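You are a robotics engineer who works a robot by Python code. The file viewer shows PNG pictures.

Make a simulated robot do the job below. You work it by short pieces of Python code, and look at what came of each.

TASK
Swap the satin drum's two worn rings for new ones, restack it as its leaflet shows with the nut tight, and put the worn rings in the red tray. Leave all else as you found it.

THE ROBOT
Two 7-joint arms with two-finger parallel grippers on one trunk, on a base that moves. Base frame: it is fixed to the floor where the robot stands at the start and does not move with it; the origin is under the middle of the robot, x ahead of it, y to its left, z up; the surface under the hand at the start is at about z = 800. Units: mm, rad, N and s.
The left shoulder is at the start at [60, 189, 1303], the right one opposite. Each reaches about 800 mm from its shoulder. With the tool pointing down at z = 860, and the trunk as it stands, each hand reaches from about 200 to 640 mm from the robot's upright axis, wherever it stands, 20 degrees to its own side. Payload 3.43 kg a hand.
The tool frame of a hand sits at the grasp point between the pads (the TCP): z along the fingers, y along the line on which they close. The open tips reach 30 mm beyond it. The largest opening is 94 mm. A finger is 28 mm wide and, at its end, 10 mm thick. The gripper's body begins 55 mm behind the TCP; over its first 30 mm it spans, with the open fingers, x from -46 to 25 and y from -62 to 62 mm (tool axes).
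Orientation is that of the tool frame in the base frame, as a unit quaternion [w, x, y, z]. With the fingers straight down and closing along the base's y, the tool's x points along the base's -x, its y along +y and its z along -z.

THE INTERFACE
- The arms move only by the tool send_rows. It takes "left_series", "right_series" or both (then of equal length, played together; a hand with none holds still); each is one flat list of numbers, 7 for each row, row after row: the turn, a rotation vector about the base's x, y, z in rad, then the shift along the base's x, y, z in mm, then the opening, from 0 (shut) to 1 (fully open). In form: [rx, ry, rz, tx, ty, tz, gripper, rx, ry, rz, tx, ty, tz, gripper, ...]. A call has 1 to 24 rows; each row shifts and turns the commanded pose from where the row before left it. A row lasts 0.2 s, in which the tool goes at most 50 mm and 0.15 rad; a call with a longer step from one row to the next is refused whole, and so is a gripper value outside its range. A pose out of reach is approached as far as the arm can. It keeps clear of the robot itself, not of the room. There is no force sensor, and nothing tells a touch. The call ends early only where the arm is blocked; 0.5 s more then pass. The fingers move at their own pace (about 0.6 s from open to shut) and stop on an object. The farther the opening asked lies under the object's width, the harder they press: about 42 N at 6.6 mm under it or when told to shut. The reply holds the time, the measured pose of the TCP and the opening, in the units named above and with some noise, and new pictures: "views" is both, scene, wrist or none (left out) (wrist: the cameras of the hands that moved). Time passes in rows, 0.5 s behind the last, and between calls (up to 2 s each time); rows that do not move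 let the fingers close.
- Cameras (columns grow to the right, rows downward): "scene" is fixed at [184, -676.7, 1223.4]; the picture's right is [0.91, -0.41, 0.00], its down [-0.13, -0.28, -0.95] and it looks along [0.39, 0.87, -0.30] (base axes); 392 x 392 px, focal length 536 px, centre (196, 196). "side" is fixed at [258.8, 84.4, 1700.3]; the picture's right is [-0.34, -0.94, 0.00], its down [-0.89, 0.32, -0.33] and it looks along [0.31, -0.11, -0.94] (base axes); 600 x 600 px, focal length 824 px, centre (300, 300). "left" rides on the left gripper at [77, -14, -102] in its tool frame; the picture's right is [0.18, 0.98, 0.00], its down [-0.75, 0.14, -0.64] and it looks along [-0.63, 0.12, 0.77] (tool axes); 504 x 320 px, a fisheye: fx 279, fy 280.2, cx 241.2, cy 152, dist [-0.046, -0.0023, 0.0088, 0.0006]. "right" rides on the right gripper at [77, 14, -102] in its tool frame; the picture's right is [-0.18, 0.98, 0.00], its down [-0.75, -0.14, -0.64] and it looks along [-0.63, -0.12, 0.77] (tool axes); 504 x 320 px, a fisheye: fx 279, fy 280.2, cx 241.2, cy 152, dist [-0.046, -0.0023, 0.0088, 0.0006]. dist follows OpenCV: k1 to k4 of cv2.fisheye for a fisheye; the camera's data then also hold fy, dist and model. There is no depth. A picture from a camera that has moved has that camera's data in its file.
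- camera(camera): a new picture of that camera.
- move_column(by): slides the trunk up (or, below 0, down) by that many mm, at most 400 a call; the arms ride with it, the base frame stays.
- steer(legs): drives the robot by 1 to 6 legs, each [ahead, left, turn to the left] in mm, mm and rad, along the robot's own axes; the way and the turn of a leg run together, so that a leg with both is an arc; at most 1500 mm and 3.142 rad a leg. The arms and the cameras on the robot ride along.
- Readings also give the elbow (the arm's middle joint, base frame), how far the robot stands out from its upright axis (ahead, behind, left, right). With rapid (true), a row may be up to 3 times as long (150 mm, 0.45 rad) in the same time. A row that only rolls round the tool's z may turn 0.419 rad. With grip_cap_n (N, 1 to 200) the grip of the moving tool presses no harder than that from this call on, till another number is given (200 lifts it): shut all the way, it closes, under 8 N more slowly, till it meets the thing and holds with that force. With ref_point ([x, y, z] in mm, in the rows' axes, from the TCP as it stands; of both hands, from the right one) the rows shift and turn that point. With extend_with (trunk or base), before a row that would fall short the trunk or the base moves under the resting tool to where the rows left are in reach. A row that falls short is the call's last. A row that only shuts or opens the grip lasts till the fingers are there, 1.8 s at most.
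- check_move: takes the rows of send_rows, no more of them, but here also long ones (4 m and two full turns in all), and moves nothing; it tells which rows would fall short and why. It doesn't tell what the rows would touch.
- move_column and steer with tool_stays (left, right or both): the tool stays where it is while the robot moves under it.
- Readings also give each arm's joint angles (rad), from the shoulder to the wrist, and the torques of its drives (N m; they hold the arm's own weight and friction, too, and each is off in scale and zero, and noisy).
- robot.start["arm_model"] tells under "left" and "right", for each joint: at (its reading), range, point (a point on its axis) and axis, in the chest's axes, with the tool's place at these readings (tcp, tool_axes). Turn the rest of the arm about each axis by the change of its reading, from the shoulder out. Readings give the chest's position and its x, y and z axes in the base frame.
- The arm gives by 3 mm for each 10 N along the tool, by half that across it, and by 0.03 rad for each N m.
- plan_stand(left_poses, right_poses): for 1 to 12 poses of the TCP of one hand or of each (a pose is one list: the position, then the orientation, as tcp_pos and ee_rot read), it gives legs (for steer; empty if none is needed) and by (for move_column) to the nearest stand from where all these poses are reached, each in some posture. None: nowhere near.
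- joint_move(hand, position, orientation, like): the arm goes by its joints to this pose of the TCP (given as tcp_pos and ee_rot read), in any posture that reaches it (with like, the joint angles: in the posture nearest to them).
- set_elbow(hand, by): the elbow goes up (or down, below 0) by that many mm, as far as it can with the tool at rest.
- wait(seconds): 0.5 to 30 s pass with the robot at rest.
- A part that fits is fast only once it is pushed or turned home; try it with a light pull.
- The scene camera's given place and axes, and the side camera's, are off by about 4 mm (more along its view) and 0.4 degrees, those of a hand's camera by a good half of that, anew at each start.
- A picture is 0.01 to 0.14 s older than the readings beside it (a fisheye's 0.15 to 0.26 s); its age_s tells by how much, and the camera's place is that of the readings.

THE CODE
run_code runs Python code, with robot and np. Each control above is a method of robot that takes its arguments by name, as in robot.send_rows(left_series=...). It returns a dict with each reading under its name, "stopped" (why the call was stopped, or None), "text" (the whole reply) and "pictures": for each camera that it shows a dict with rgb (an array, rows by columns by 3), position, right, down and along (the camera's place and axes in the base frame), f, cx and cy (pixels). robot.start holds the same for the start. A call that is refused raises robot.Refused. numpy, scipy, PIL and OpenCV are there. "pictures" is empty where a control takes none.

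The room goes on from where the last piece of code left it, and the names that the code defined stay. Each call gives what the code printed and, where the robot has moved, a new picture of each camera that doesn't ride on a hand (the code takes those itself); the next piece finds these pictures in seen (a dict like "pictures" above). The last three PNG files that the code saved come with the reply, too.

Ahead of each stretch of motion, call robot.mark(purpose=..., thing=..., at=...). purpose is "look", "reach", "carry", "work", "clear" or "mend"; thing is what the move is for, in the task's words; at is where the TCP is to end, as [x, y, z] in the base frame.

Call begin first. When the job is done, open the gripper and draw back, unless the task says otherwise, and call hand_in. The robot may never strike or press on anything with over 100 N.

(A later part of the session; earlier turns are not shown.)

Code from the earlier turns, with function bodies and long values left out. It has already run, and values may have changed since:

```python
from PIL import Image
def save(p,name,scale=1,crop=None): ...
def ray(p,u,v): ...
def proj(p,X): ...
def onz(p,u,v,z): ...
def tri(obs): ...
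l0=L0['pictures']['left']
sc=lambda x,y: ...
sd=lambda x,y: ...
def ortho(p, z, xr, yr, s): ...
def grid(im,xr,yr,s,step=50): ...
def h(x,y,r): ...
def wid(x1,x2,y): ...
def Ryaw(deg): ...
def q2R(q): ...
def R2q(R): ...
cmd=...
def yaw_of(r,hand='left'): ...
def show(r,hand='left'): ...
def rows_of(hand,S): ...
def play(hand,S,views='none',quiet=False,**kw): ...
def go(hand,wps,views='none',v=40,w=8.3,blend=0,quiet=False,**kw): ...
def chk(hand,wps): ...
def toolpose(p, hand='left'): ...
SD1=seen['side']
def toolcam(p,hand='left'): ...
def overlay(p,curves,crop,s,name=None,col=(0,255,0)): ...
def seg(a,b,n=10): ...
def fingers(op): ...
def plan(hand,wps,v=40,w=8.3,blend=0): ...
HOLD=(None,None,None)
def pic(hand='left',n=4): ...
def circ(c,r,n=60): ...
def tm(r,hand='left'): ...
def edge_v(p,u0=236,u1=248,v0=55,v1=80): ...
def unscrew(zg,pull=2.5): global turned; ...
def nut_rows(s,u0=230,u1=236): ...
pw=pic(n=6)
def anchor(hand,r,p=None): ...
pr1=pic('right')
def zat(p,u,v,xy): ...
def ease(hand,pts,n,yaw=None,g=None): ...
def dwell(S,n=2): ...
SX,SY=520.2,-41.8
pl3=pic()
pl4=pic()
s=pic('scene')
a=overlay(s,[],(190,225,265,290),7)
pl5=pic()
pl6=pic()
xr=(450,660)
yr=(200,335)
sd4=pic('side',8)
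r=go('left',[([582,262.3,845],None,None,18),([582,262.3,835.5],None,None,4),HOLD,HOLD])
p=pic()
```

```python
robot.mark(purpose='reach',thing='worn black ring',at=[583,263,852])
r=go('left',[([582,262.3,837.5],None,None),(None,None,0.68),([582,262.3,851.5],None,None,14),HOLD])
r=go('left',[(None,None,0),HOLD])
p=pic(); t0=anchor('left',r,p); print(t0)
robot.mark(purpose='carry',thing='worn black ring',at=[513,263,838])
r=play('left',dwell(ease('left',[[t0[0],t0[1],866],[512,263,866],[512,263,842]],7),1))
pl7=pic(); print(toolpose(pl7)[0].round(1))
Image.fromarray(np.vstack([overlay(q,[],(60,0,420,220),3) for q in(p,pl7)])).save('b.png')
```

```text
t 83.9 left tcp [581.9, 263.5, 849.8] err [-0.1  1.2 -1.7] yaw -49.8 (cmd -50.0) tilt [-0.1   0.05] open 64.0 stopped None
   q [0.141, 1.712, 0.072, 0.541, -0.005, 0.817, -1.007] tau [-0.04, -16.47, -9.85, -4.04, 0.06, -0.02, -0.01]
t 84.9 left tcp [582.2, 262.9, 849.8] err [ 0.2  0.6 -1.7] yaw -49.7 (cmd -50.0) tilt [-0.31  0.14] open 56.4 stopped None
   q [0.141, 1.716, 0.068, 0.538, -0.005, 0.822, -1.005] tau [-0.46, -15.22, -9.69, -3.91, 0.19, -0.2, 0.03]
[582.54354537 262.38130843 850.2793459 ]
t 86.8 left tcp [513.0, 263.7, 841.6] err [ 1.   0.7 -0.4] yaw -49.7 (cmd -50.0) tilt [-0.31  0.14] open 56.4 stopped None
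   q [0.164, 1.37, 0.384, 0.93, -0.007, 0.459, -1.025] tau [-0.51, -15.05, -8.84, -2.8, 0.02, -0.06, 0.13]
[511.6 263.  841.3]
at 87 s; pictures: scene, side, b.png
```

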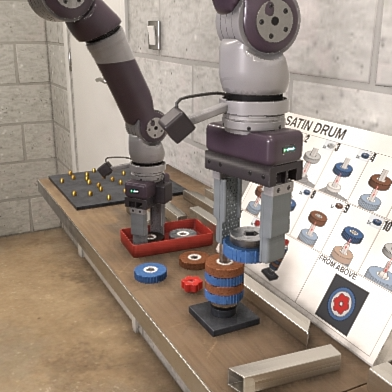

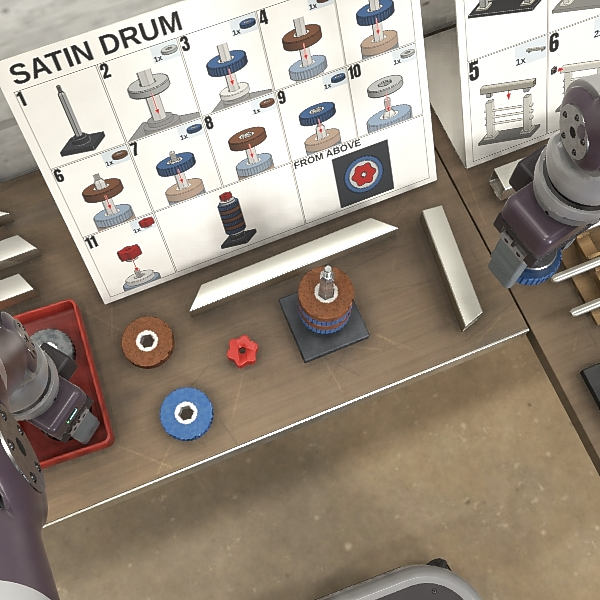

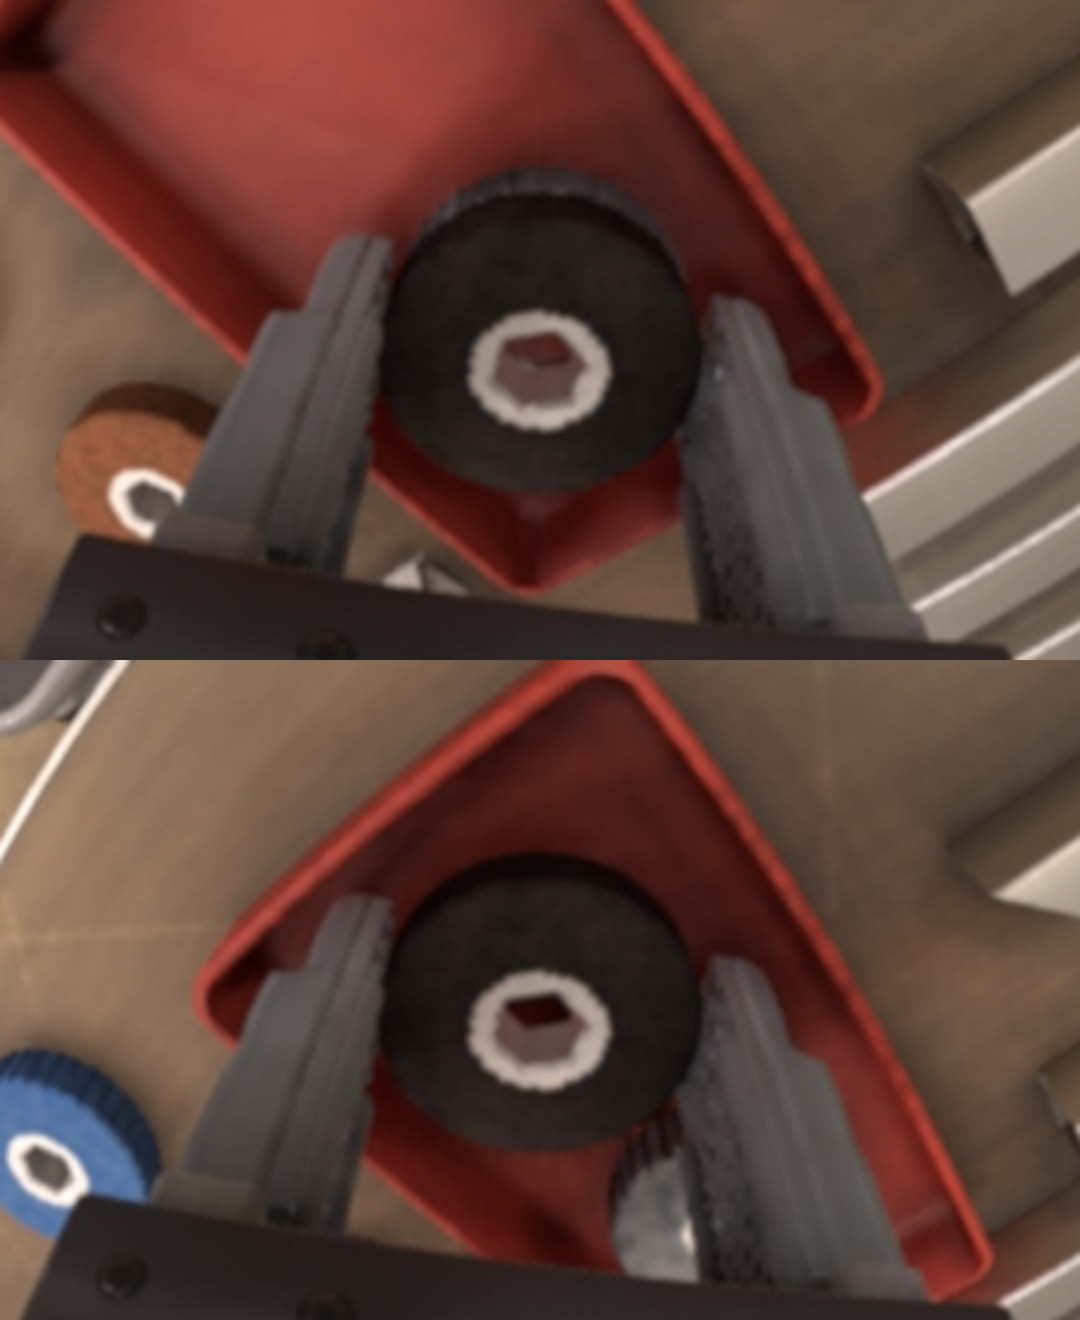

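```python
r=go('left',[([512,263,835.3],None,None,4),HOLD])
robot.mark(purpose='clear',thing='worn black ring',at=[512,263,885])
r=go('left',[(None,None,0.68),HOLD])
def hexfit(p,z,c0,rh=12.5,show_=False,inv=False):
    """hub centre and hex corner angle (deg, mod 60) on the plane z, in p's frame"""
    g=np.asarray(p['rgb']).astype(np.float32).min(2)
    from scipy.ndimage import map_coordinates
    c=np.array(c0,float); A=np.radians(np.arange(0,360,3.)); Rr=np.arange(3,17,0.1)
    for it in range(4):
        X=np.c_[(c[0]+np.outer(np.cos(A),Rr)).ravel(),(c[1]+np.outer(np.sin(A),Rr)).ravel(),np.full(len(A)*len(Rr),z)]
        uv=proj(p,X)-0.5; I=map_coordinates(g,[uv[:,1],uv[:,0]],order=3,mode='nearest').reshape(len(A),len(Rr))
        ro=[];ri=[]
        for row in I:
            m=(Rr>8.5)&(Rr<12); k=np.where(m)[0][np.argmax(row[m])]; hi=row[k]
            lo=row[Rr>15].mean(); th=(hi+lo)/2; j=k
            while j<len(Rr)-1 and row[j]>th: j+=1
            ro.append(Rr[j]-0.1*(th-row[j])/max(row[j-1]-row[j],1e-3))
            lo=row[(Rr>4)&(Rr<5.5)].mean(); th=(hi+lo)/2; j=k
            while j>0 and row[j]>th: j-=1
            ri.append(Rr[j]+0.1*(th-row[j])/max(row[j+1]-row[j],1e-3))
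        ro=np.array(ro);ri=np.array(ri)
        c+=2*np.array([np.mean(ro*np.cos(A)),np.mean(ro*np.sin(A))])
    h=np.mean(ri*np.exp(6j*A))
    return dict(c=c.round(2),R=round(ro.mean(),2),ri=round(ri.mean(),2),amp=round(2*abs(h),2),ang=round(np.degrees(np.angle(h))/6%60,1))
print('blue'); 
for n,p,c in(('sd4',sd4,(472,139)),('pw',pw,(470,136.5)),('pr1',pr1,(466,138)),('l0',l0,(471,136)),('pl6',pl6,(470,136))): print(n,hexfit(p,814,c))
print('brown')
for n,p,c in(('sd4',sd4,(565,157)),('SD1',SD1,(565,157)),('pw',pw,(562,153)),('pr1',pr1,(559,154)),('l0',l0,(564,152))): print(n,hexfit(p,814,c))
print('black in hand (tool frame)')
for n,p,z in(('pl5',pl5,6),('pl6',pl6,6),('pl7',pl7,18)): print(n,hexfit(toolcam(p),z,(-1,0)))
```

```text
t 87.5 left tcp [511.2, 263.7, 837.3] err [-0.8  0.7  2. ] yaw -49.8 (cmd -50.0) tilt [0.15 0.06] open 56.4 stopped None
   q [0.164, 1.388, 0.38, 0.915, 0.0, 0.456, -1.033] tau [-0.01, -13.63, -7.94, -2.13, -0.02, 0.11, 0.09]
t 88.3 left tcp [511.8, 264.2, 834.8] err [-0.2  1.2 -0.5] yaw -49.8 (cmd -50.0) tilt [0. 0.] open 63.6 stopped None
   q [0.164, 1.395, 0.379, 0.911, -0.003, 0.457, -1.03] tau [-0.1, -15.57, -8.59, -2.8, 0.07, -0.05, 0.02]
blue
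sd4 {'c': array([472.01, 139.43]), 'R': np.float64(12.28), 'ri': np.float64(7.72), 'amp': np.float64(0.53), 'ang': np.float64(23.3)}
pw {'c': array([470.79, 137.07]), 'R': np.float64(12.5), 'ri': np.float64(7.39), 'amp': np.float64(0.41), 'ang': np.float64(21.0)}
pr1 {'c': array([466.86, 138.55]), 'R': np.float64(12.35), 'ri': np.float64(7.73), 'amp': np.float64(0.4), 'ang': np.float64(18.1)}
l0 {'c': array([472.59, 137.12]), 'R': np.float64(12.73), 'ri': np.float64(7.19), 'amp': np.float64(0.19), 'ang': np.float64(19.7)}
pl6 {'c': array([469.55, 133.45]), 'R': np.float64(12.58), 'ri': np.float64(7.48), 'amp': np.float64(0.29), 'ang': np.float64(21.3)}
brown
sd4 {'c': array([564.91, 156.41]), 'R': np.float64(12.25), 'ri': np.float64(7.69), 'amp': np.float64(0.42), 'ang': np.float64(21.4)}
SD1 {'c': array([564.91, 156.43]), 'R': np.float64(12.29), 'ri': np.float64(7.63), 'amp': np.float64(0.47), 'ang': np.float64(21.6)}
pw {'c': array([562.85, 153.54]), 'R': np.float64(12.46), 'ri': np.float64(7.13), 'amp': np.float64(0.27), 'ang': np.float64(20.5)}
pr1 {'c': array([559.68, 154.94]), 'R': np.float64(12.46), 'ri': np.float64(7.5), 'amp': np.float64(0.31), 'ang': np.float64(18.2)}
l0 {'c': array([564.88, 153.55]), 'R': np.float64(12.93), 'ri': np.float64(6.91), 'amp': np.float64(0.07), 'ang': np.float64(25.0)}
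black in hand (tool frame)
pl5 {'c': array([-2.93,  0.24]), 'R': np.float64(12.15), 'ri': np.float64(7.5), 'amp': np.float64(0.42), 'ang': np.float64(7.5)}
pl6 {'c': array([-3.05,  0.3 ]), 'R': np.float64(12.2), 'ri': np.float64(7.82), 'amp': np.float64(0.54), 'ang': np.float64(6.8)}
pl7 {'c': array([-3.44,  0.22]), 'R': np.float64(12.14), 'ri': np.float64(7.64), 'amp': np.float64(0.38), 'ang': np.float64(8.2)}
at 88 s; pictures: scene, side
```

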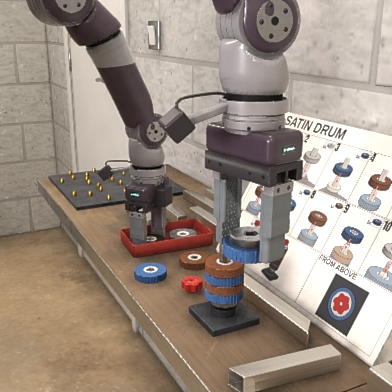

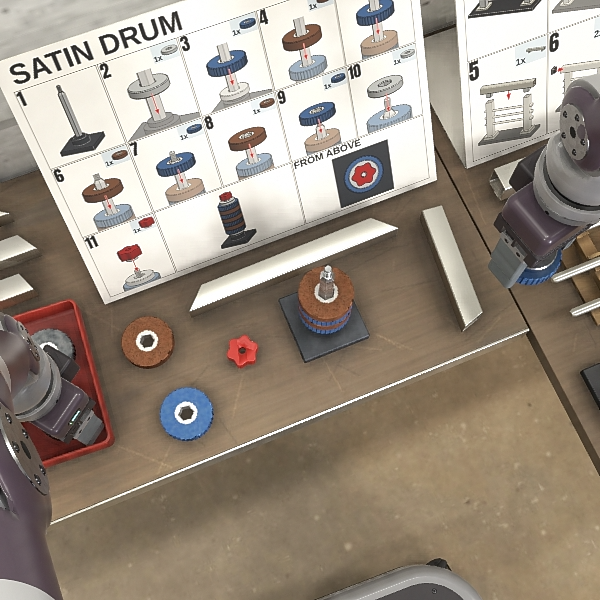

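```python
p=pic(); anchor('left',r,p)
robot.mark(purpose='reach',thing='new blue ring',at=[468.8,138,833.5])
c=cmd['left']['p']
S=ease('left',[[c[0],c[1],905],[468.8,138,910],[468.8,138,866]],10,yaw=-31)
S[4:,4]=0.8
r=play('left',dwell(S,2))
pb1=pic(); print(toolpose(pb1)[0].round(1)); t=(np.array(r['left_tcp_pos'])+toolpose(pb1)[0])/2
print(hexfit(pb1,814,(471,137)), hexfit(toolcam(pb1),t[2]-814,(-2,0)))
save(pb1,'a.png',2)
```

```text
t 91.6 left tcp [469.3, 140.0, 864.8] err [ 0.5  2.  -1.2] yaw -31.0 (cmd -31.0) tilt [-0.19  0.17] open 75.9 stopped None
   q [-0.122, 1.145, 0.534, 1.169, -0.005, 0.295, -0.414] tau [-0.73, -14.47, -7.89, -2.23, 0.0, -0.06, 0.06]
[468.7 139.1 865.2]
{'c': array([470.84, 138.32]), 'R': np.float64(12.34), 'ri': np.float64(7.49), 'amp': np.float64(0.38), 'ang': np.float64(21.8)} {'c': array([-2.29,  0.47]), 'R': np.float64(12.33), 'ri': np.float64(7.48), 'amp': np.float64(0.37), 'ang': np.float64(7.3)}
at 92 s; pictures: scene, side, a.png
```

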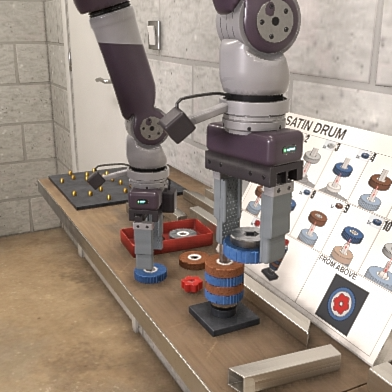

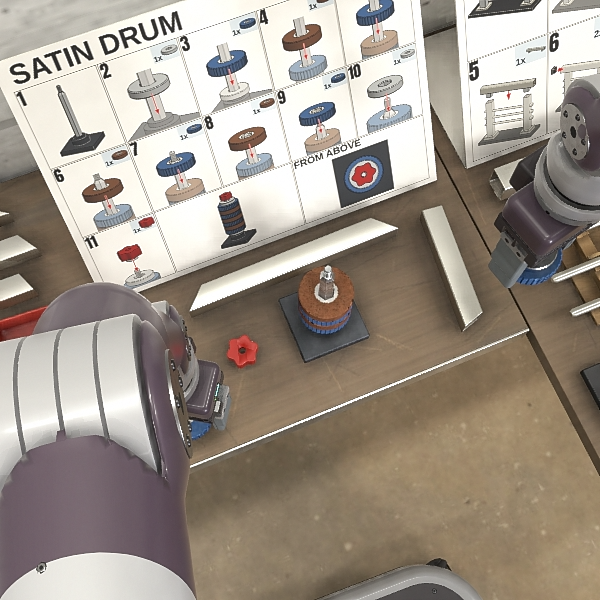

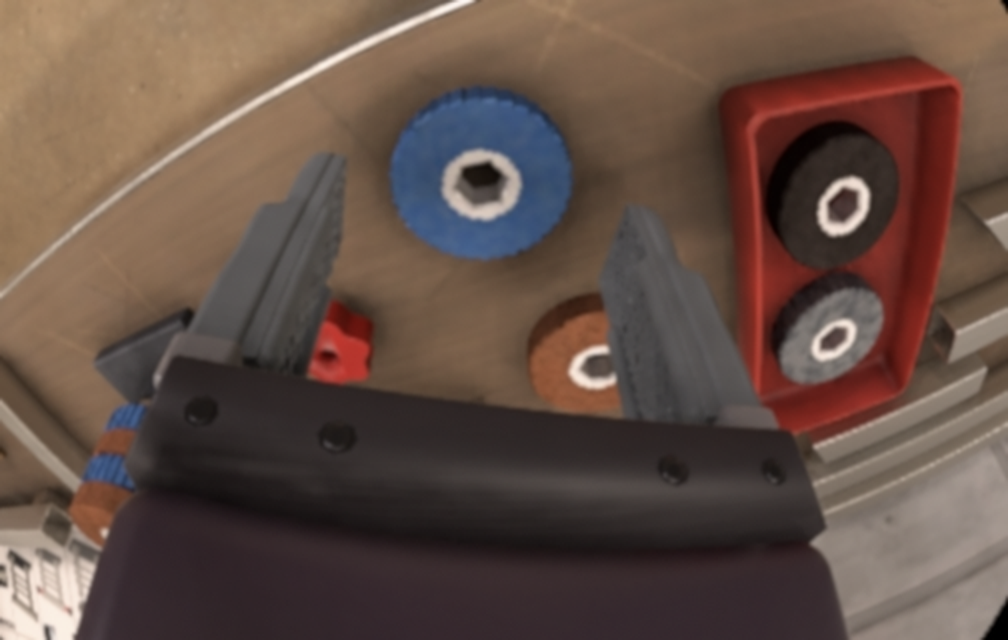

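```python
r=go('left',[([468.6,138.2,844],None,None,22),([468.6,138.2,834.3],None,0.72,6),HOLD])
r=go('left',[(None,None,0),HOLD,HOLD],grip_cap_n=25)
pb2=pic(n=6); t=(np.array(r['left_tcp_pos'])+toolpose(pb2)[0])/2; print(t)
print(hexfit(toolcam(pb2),t[2]-814,(-2,0)))
prr=pic('right',6)
Image.fromarray(np.hstack([overlay(q,[],(165,35,325,185),5) for q in(pb2,prr)])).save('a.png')
```

```text
t 93.2 left tcp [469.5, 139.4, 834.1] err [ 0.9  1.2 -0.2] yaw -31.0 (cmd -31.0) tilt [-0.17 -0.19] open 67.8 stopped None
   q [-0.119, 1.258, 0.513, 1.08, 0.002, 0.288, -0.424] tau [0.03, -14.33, -7.99, -1.79, 0.01, -0.03, 0.04]
t 94.4 left tcp [469.2, 139.0, 834.2] err [ 0.6  0.8 -0.1] yaw -31.0 (cmd -31.0) tilt [-0.25 -0.05] open 56.7 stopped None
   q [-0.12, 1.258, 0.513, 1.08, 0.0, 0.291, -0.421] tau [0.11, -14.23, -8.26, -1.49, 0.04, 0.01, -0.02]
[469.14816363 139.02188499 833.82324659]
{'c': array([-2.66,  0.36]), 'R': np.float64(12.34), 'ri': np.float64(7.68), 'amp': np.float64(0.5), 'ang': np.float64(10.1)}
at 94 s; pictures: scene, side, a.png
```

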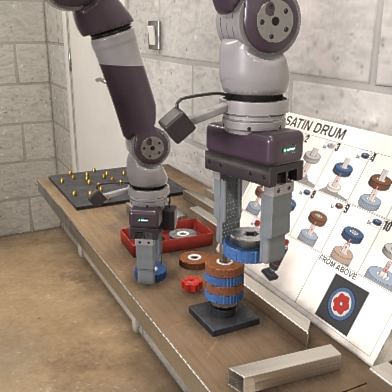

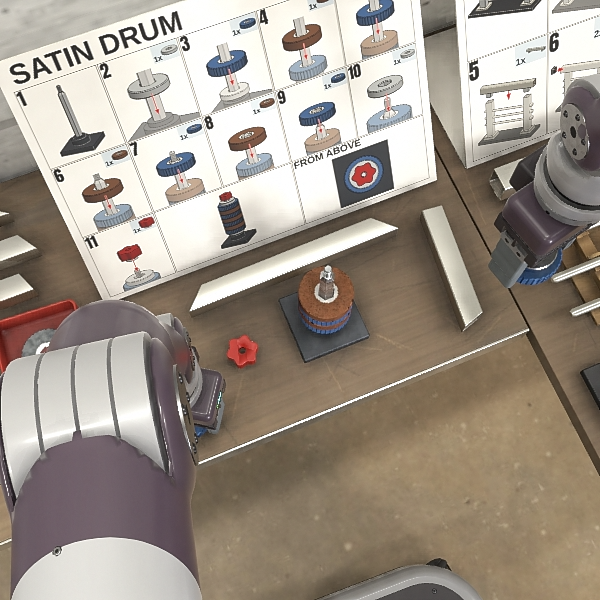

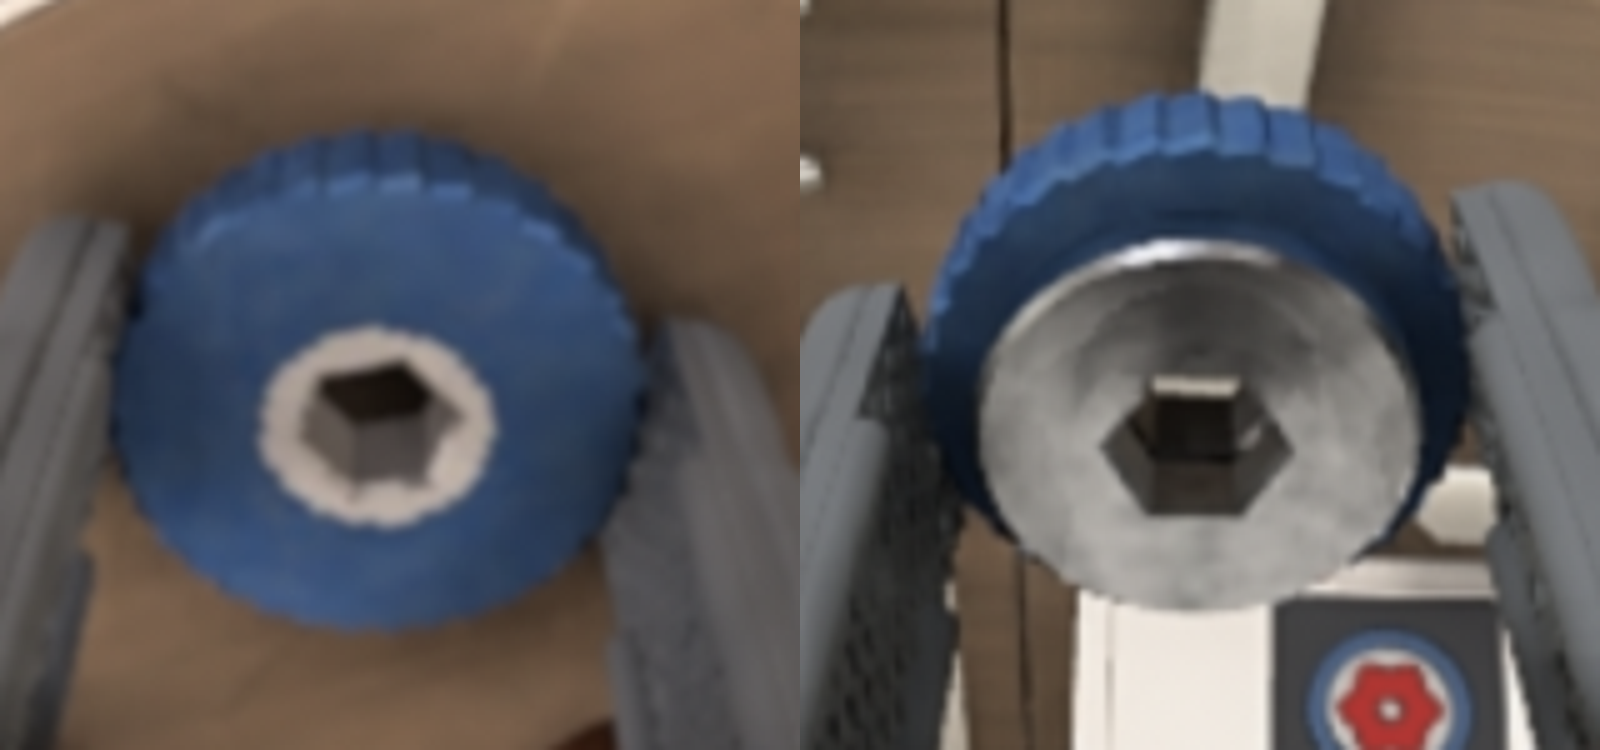

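```python
anchor('left',r,pb2); c=cmd['left']['p']
robot.mark(purpose='carry',thing='new blue ring',at=[520.6,-41,928])
r=play('left',dwell(ease('left',[[c[0],c[1],960],[500,50,1025],[520.6,-41,1025],[520.6,-41,1001.3]],12,yaw=-20),2))
pb3=pic(n=6); t=(np.array(r['left_tcp_pos'])+toolpose(pb3)[0])/2; print(t)
print(hexfit(toolcam(pb3),19.8,(-2,0)))
Image.fromarray(np.hstack([overlay(q,[],(165,0,325,185),5) for q in(pb3,pl5)])).save('a.png')
```

```text
t 97.3 left tcp [520.9, -40.8, 1002.1] err [0.3 0.2 0.8] yaw -20.0 (cmd -20.0) tilt [ 0.07 -0.25] open 56.7 stopped None
   q [-0.463, 1.087, 0.25, 1.063, 0.003, 0.738, 0.11] tau [-0.19, -16.17, -10.3, -3.29, 0.02, -0.06, 0.08]
[ 520.46091067  -41.24308648 1001.84383179]
{'c': array([-2.62,  0.32]), 'R': np.float64(12.32), 'ri': np.float64(7.28), 'amp': np.float64(0.37), 'ang': np.float64(8.1)}
at 97 s; pictures: scene, side, a.png
```

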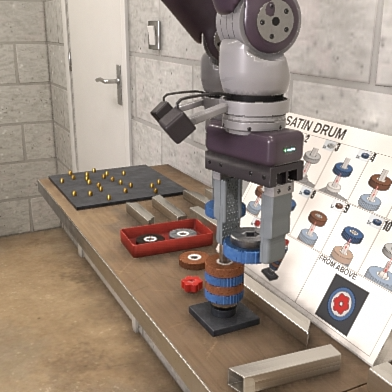

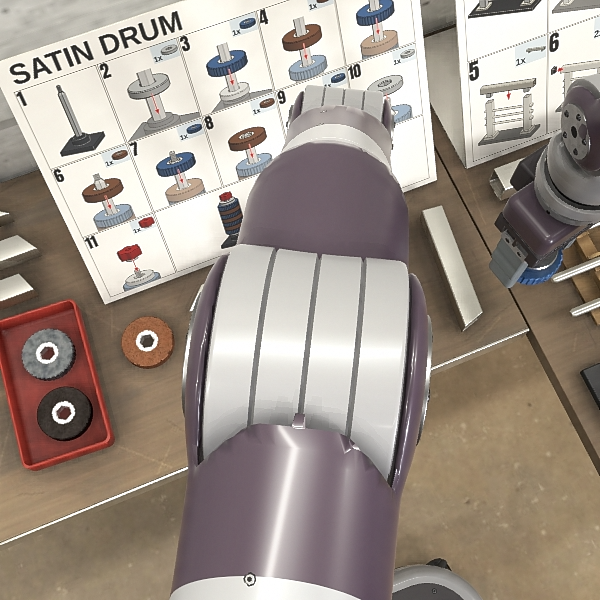

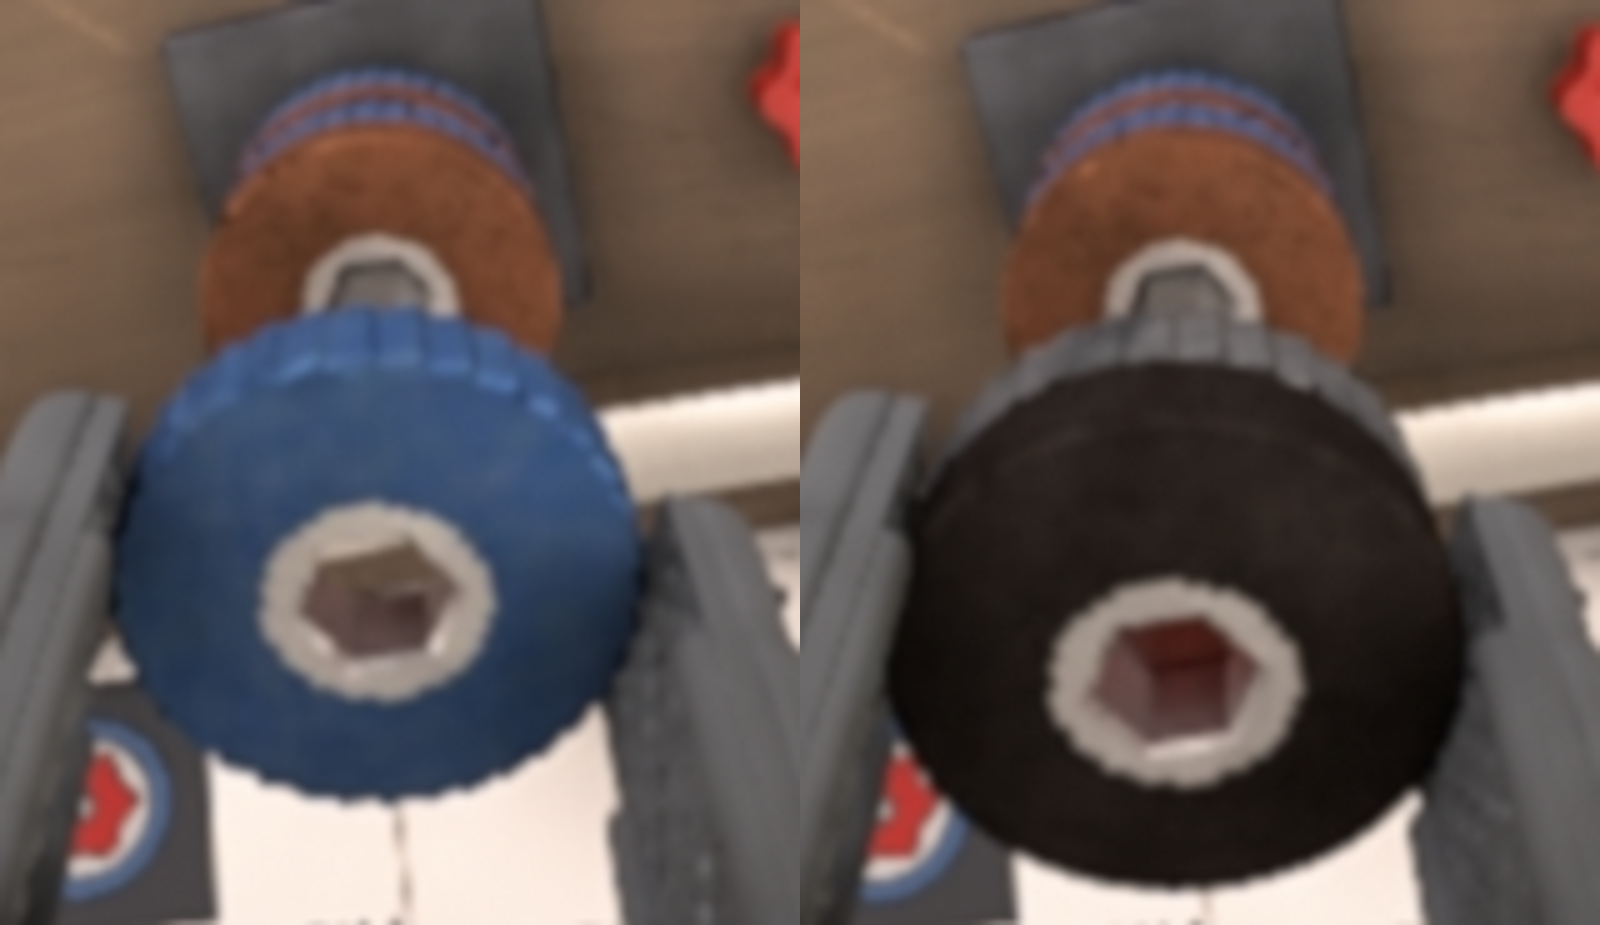

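```python
r=go('left',[([520.7,-41,980],-19.3,None,8),([520.7,-41,965],None,None,3),HOLD,HOLD])
pb4=pic(); t=(np.array(r['left_tcp_pos'])+toolpose(pb4)[0])/2; print(t)
overlay(pb4,[],(165,20,325,185),5,'a.png');
```

```text
t 99.4 left tcp [522.3, -39.9, 964.7] err [ 1.6  1.1 -0.3] yaw -19.1 (cmd -19.3) tilt [-0.11  0.02] open 56.7 stopped None
   q [-0.463, 1.19, 0.246, 0.991, 0.002, 0.712, 0.129] tau [-0.36, -16.97, -10.43, -3.56, 0.21, 0.04, -0.01]
[522.01148266 -41.00141614 965.0832082 ]
at 99 s; pictures: scene, side, a.png
```

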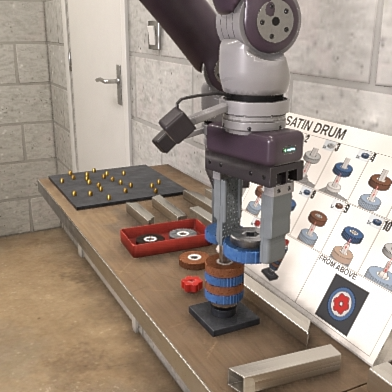

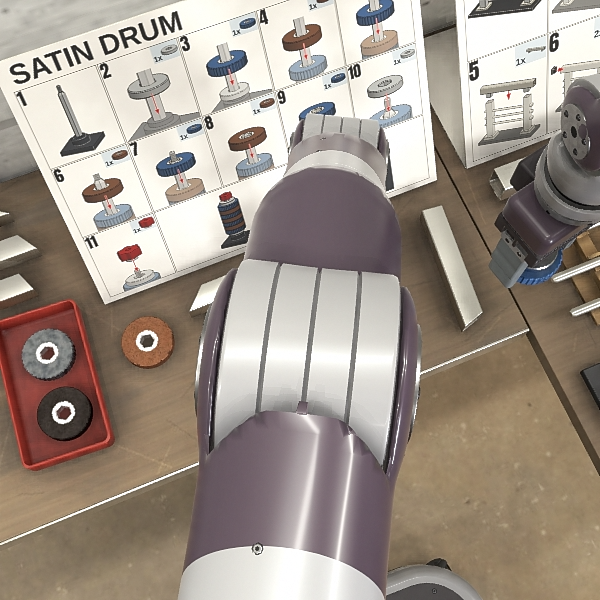

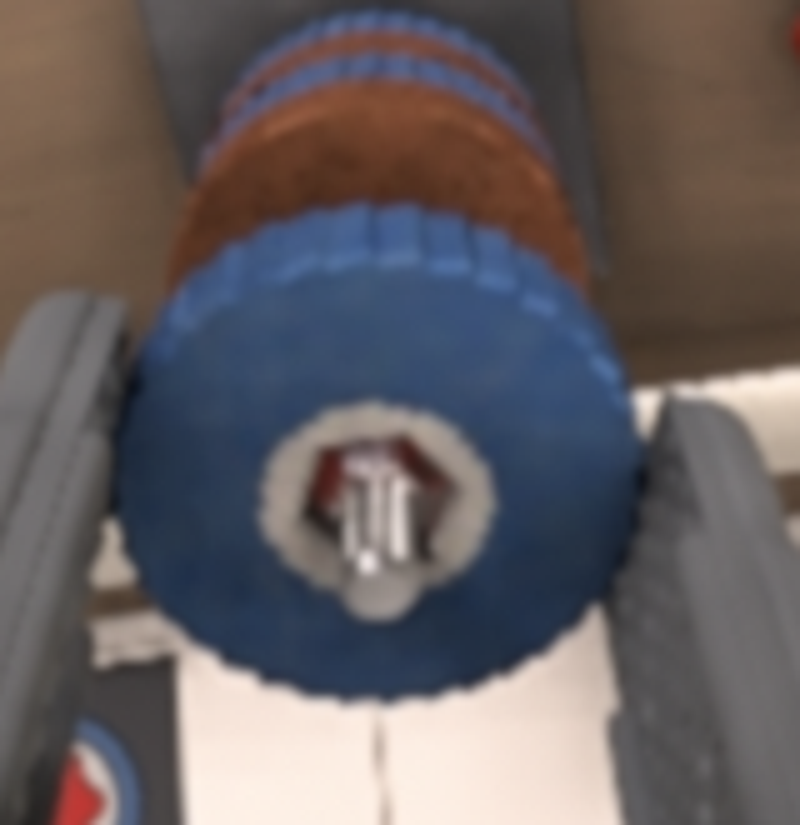

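```python
r=go('left',[([520.7,-41,956],None,None,5),HOLD])
if r['left_tcp_pos'][2]<958.5 and r['left_joint torques'][1]<-14:
    r=go('left',[([520.7,-41,932],None,None,8),([520.7,-41,925.5],None,None,3.3),HOLD,HOLD])
pb5=pic(); t=(np.array(r['left_tcp_pos'])+toolpose(pb5)[0])/2; print(t); s=pic('scene')
a=overlay(s,[],(190,225,265,290),10)
b=overlay(pb5,[],(150,40,340,202),4)
Image.fromarray(np.hstack([a[:648],b])).save('a.png')
```

```text
t 100.2 left tcp [522.1, -42.0, 955.7] err [ 1.4 -1.  -0.3] yaw -19.1 (cmd -19.3) tilt [-0.23  0.04] open 56.7 stopped None
   q [-0.463, 1.22, 0.243, 0.97, 0.002, 0.71, 0.129] tau [-0.44, -16.72, -10.24, -3.77, 0.14, -0.28, 0.05]
t 101.7 left tcp [521.1, -40.8, 927.7] err [0.4 0.2 2.2] yaw -18.9 (cmd -19.3) tilt [-0.23  0.04] open 56.7 stopped None
   q [-0.463, 1.311, 0.229, 0.901, -0.002, 0.702, 0.133] tau [-0.55, -14.58, -8.72, -3.06, 0.31, -0.57, 0.02]
[521.36658436 -41.48130465 927.86125015]
at 102 s; pictures: scene, side, a.png
```

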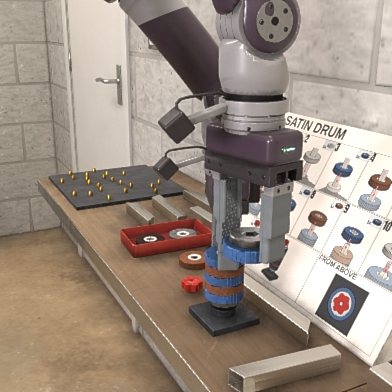

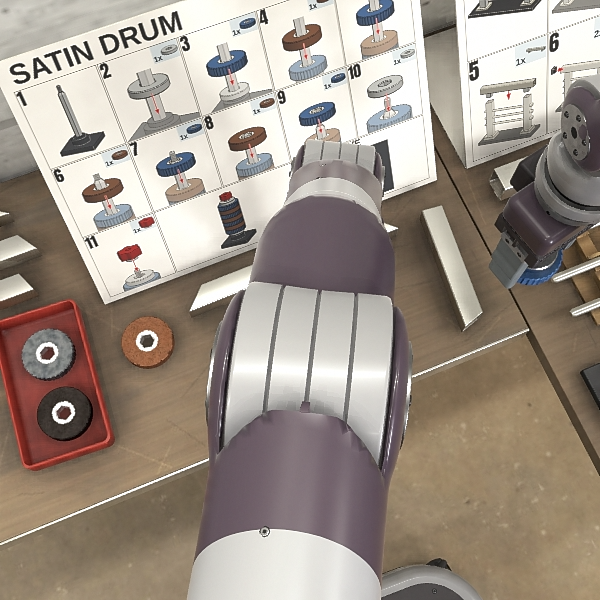

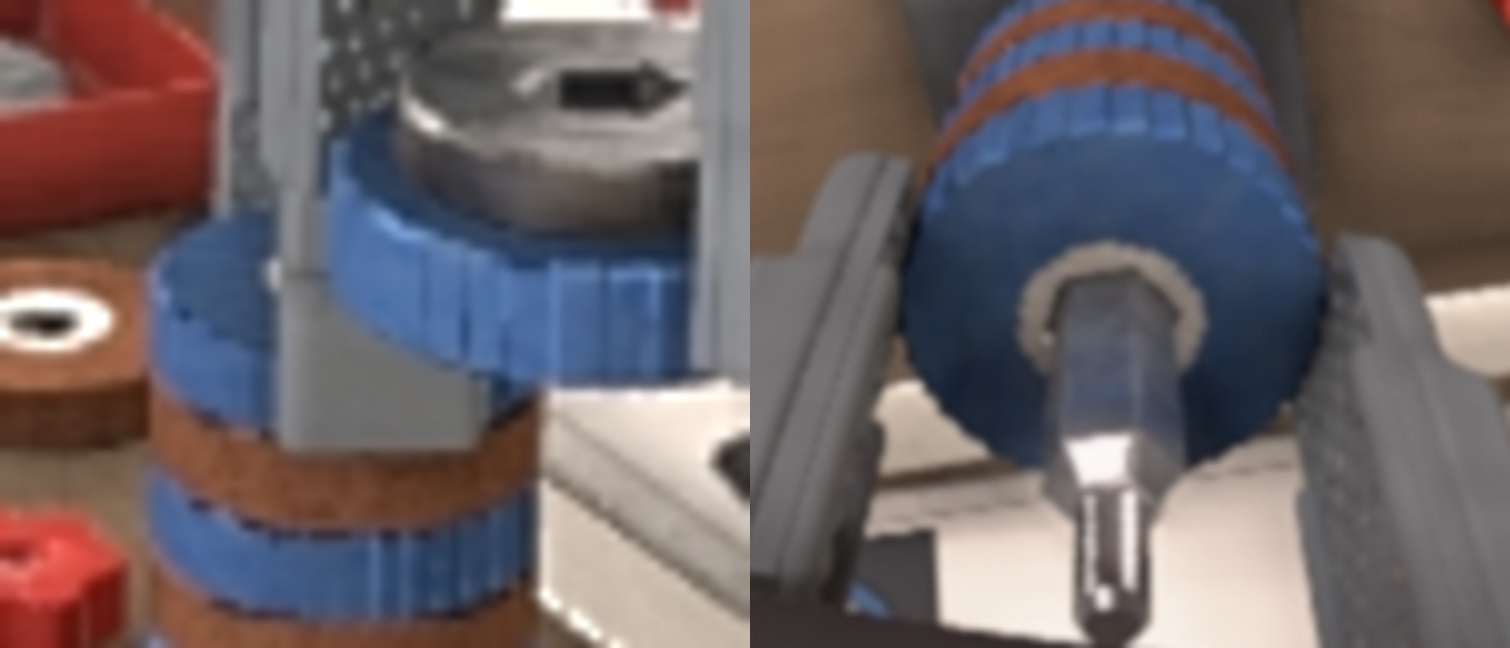

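```python
robot.mark(purpose='clear',thing='new blue ring',at=[520.7,-41,1005])
r=go('left',[([520.7,-41,927.5],None,None),(None,None,0.8)],quiet=True)
robot.mark(purpose='reach',thing='new brown ring',at=[560.8,154.4,834])
r=play('left',dwell(ease('left',[[520.7,-41,1025],[535,40,1020],[560.6,154,960],[560.6,154,866]],13,yaw=-31),2))
pc1=pic(); t=(np.array(r['left_tcp_pos'])+toolpose(pc1)[0])/2; print(t)
print(hexfit(pc1,814,(563,153)), hexfit(toolcam(pc1),t[2]-814,(-2,0)))
save(pc1,'a.png',2)
```

```text
t 105.6 left tcp [560.6, 154.8, 866.0] err [0.  0.8 0. ] yaw -31.1 (cmd -31.0) tilt [-0.5 -0.1] open 75.6 stopped None
   q [-0.066, 1.468, 0.234, 0.798, 0.003, 0.646, -0.478] tau [-0.25, -16.47, -9.64, -2.92, 0.04, -0.02, 0.12]
[561.02633606 154.39009226 866.57225312]
{'c': array([564.04, 152.78]), 'R': np.float64(12.21), 'ri': np.float64(7.62), 'amp': np.float64(0.54), 'ang': np.float64(21.6)} {'c': array([-2.74,  0.55]), 'R': np.float64(12.18), 'ri': np.float64(7.6), 'amp': np.float64(0.54), 'ang': np.float64(7.6)}
at 106 s; pictures: scene, side, a.png
```

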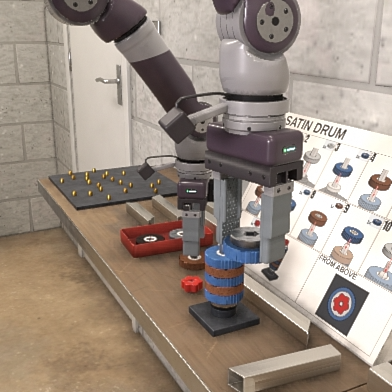

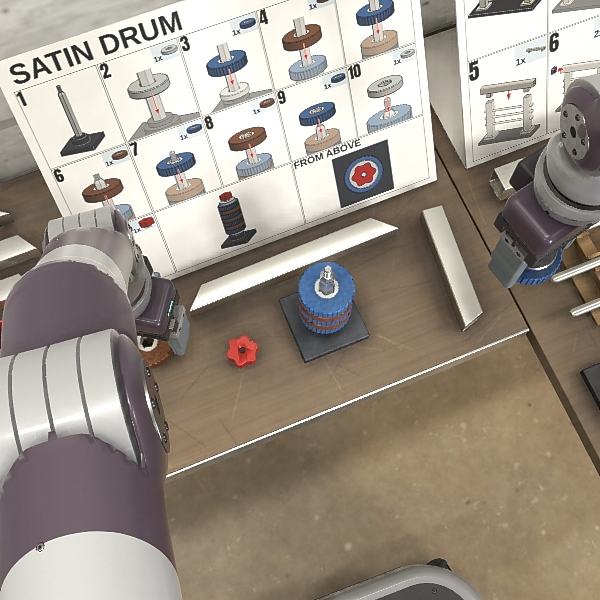

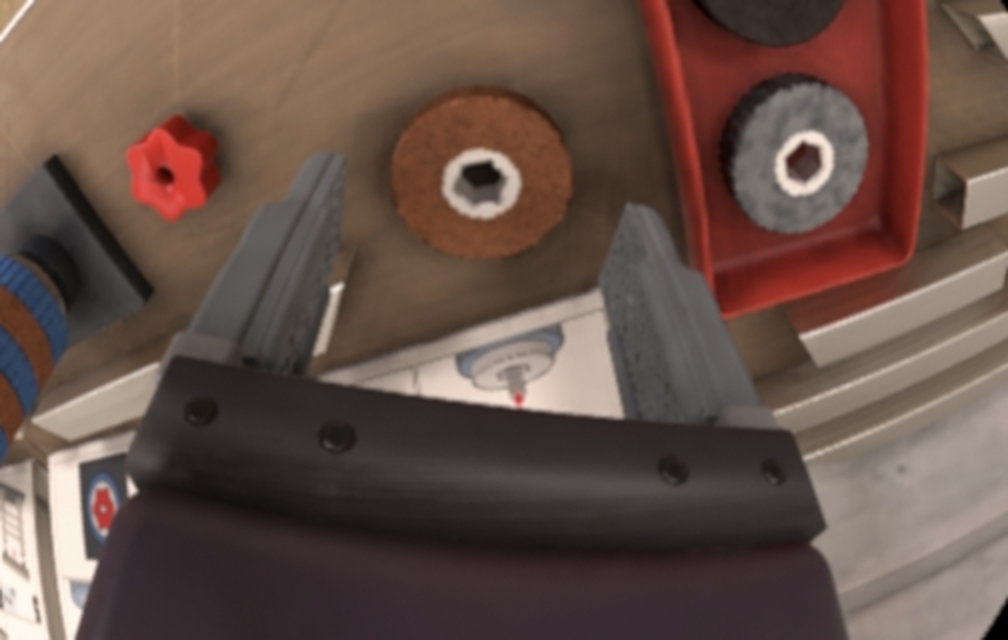

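```python
r=go('left',[([560.4,154.2,844],None,None,22),([560.4,154.2,833.8],None,0.72,6),HOLD])
r=go('left',[(None,None,0),HOLD,HOLD],grip_cap_n=25)
pc2=pic(n=6); t=anchor('left',r,pc2).copy(); print(t); zin=t[2]-814
print(hexfit(toolcam(pc2),zin,(-2,0)))
assert 54<r['left_opening']<59
robot.mark(purpose='carry',thing='new brown ring',at=[520.9,-41,942])
r=play('left',dwell(ease('left',[[t[0],t[1],950],[535,55,1025],[520.8,-41,1025],[520.8,-41,1001.5]],12,yaw=-19.5),2))
pc3=pic(n=6); t=(np.array(r['left_tcp_pos'])+toolpose(pc3)[0])/2; print(t)
print(hexfit(toolcam(pc3),zin,(-2,0)))
Image.fromarray(np.hstack([overlay(q,[],(165,0,325,185),5) for q in(pc3,pb3)])).save('a.png')
```

```text
t 107.4 left tcp [559.6, 155.9, 833.9] err [-0.8  1.7  0.1] yaw -31.0 (cmd -31.0) tilt [0.06 0.22] open 67.6 stopped None
   q [-0.068, 1.611, 0.185, 0.686, -0.005, 0.658, -0.469] tau [0.27, -15.8, -9.49, -3.53, 0.03, 0.08, 0.03]
t 108.5 left tcp [559.8, 155.8, 834.3] err [-0.6  1.6  0.5] yaw -31.0 (cmd -31.0) tilt [-0.08  0.14] open 56.7 stopped None
   q [-0.068, 1.613, 0.183, 0.682, -0.007, 0.663, -0.468] tau [-0.51, -16.25, -9.6, -3.43, 0.01, 0.01, 0.09]
[559.73256007 154.71831911 833.6085287 ]
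{'c': array([-3.17,  0.32]), 'R': np.float64(12.19), 'ri': np.float64(7.63), 'amp': np.float64(0.43), 'ang': np.float64(8.2)}
t 111.4 left tcp [521.7, -43.0, 1001.9] err [ 0.9 -2.   0.4] yaw -19.6 (cmd -19.5) tilt [0.06 0.34] open 56.7 stopped None
   q [-0.468, 1.086, 0.274, 1.026, -0.005, 0.754, 0.131] tau [0.19, -16.58, -10.36, -3.64, 0.05, 0.05, 0.02]
[ 521.3773212   -43.46386408 1001.60835104]
{'c': array([-3.12,  0.32]), 'R': np.float64(12.14), 'ri': np.float64(7.56), 'amp': np.float64(0.32), 'ang': np.float64(7.7)}
at 111 s; pictures: scene, side, a.png
```

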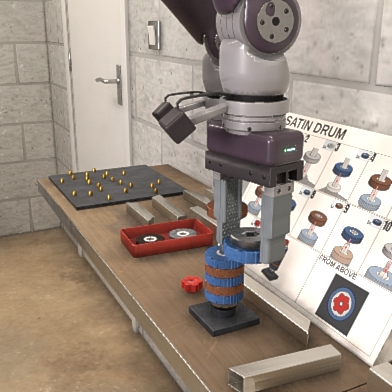

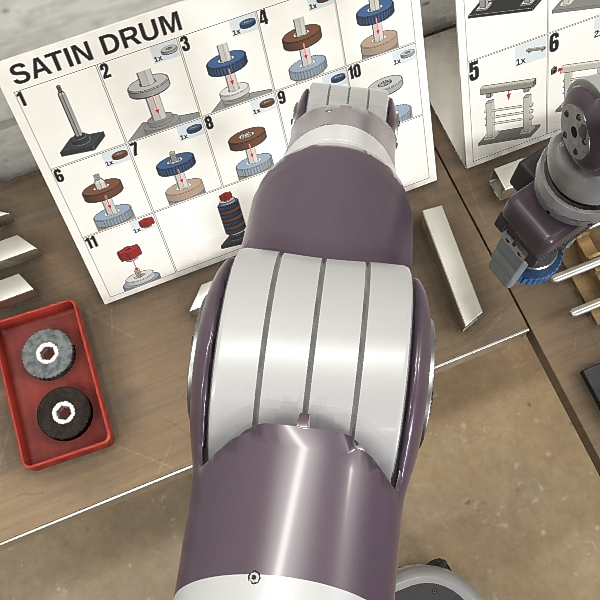

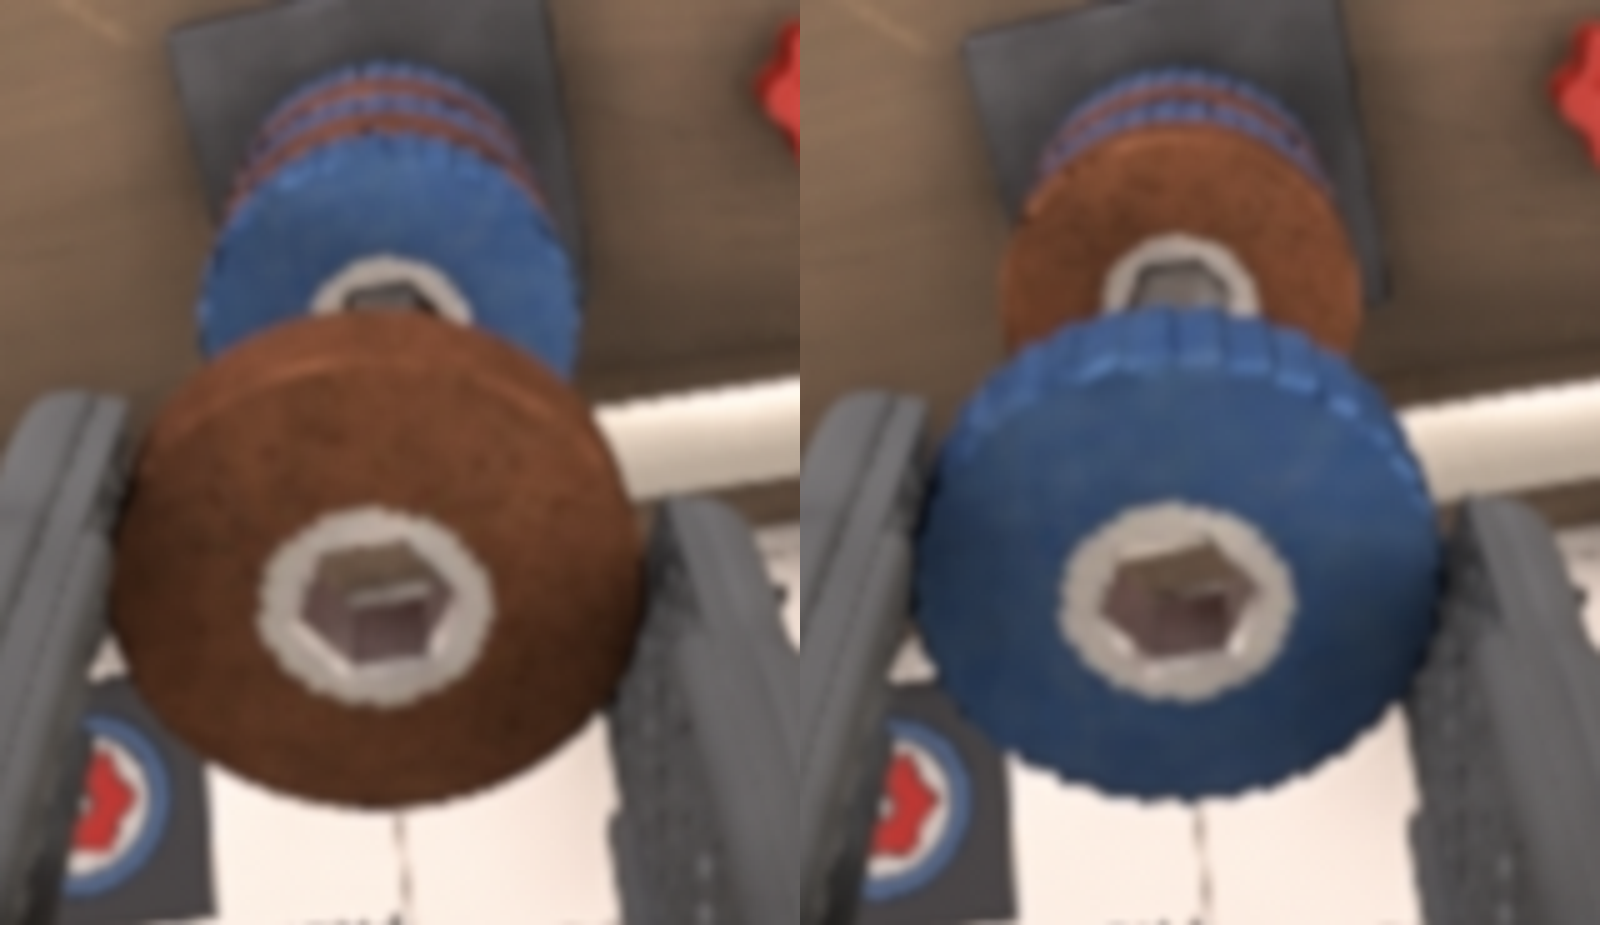

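```python
BX,BY=520.1,-39.1
r=go('left',[([BX,BY,994],None,None,8),([BX,BY,978],None,None,8),([BX,BY,960],None,None,3.6),HOLD])
if r['left_tcp_pos'][2]<962.5 and r['left_joint torques'][1]<-14:
    r=go('left',[([BX,BY,946],None,None,7),([BX,BY,939.3],None,None,3.4),HOLD,HOLD])
pc5=pic(); t=(np.array(r['left_tcp_pos'])+toolpose(pc5)[0])/2; print(t); s=pic('scene')
a=overlay(s,[],(190,225,265,290),10)
b=overlay(pc5,[],(150,40,340,202),4)
Image.fromarray(np.hstack([a[:648],b])).save('a.png')
```

```text
t 113.4 left tcp [520.6, -39.6, 960.7] err [ 0.5 -0.5  0.7] yaw -19.6 (cmd -19.5) tilt [0.04 0.23] open 56.7 stopped None
   q [-0.463, 1.185, 0.281, 0.969, -0.003, 0.705, 0.122] tau [0.8, -14.96, -9.15, -2.88, -0.27, 0.33, 0.07]
t 114.7 left tcp [521.1, -40.1, 941.8] err [ 1.  -1.   2.5] yaw -19.6 (cmd -19.5) tilt [-0.13 -0.09] open 56.7 stopped None
   q [-0.461, 1.246, 0.271, 0.923, 0.002, 0.698, 0.117] tau [0.92, -13.4, -8.14, -2.16, -0.21, 0.09, 0.0]
[520.92273805 -40.28470893 941.89964178]
at 115 s; pictures: scene, side, a.png
```

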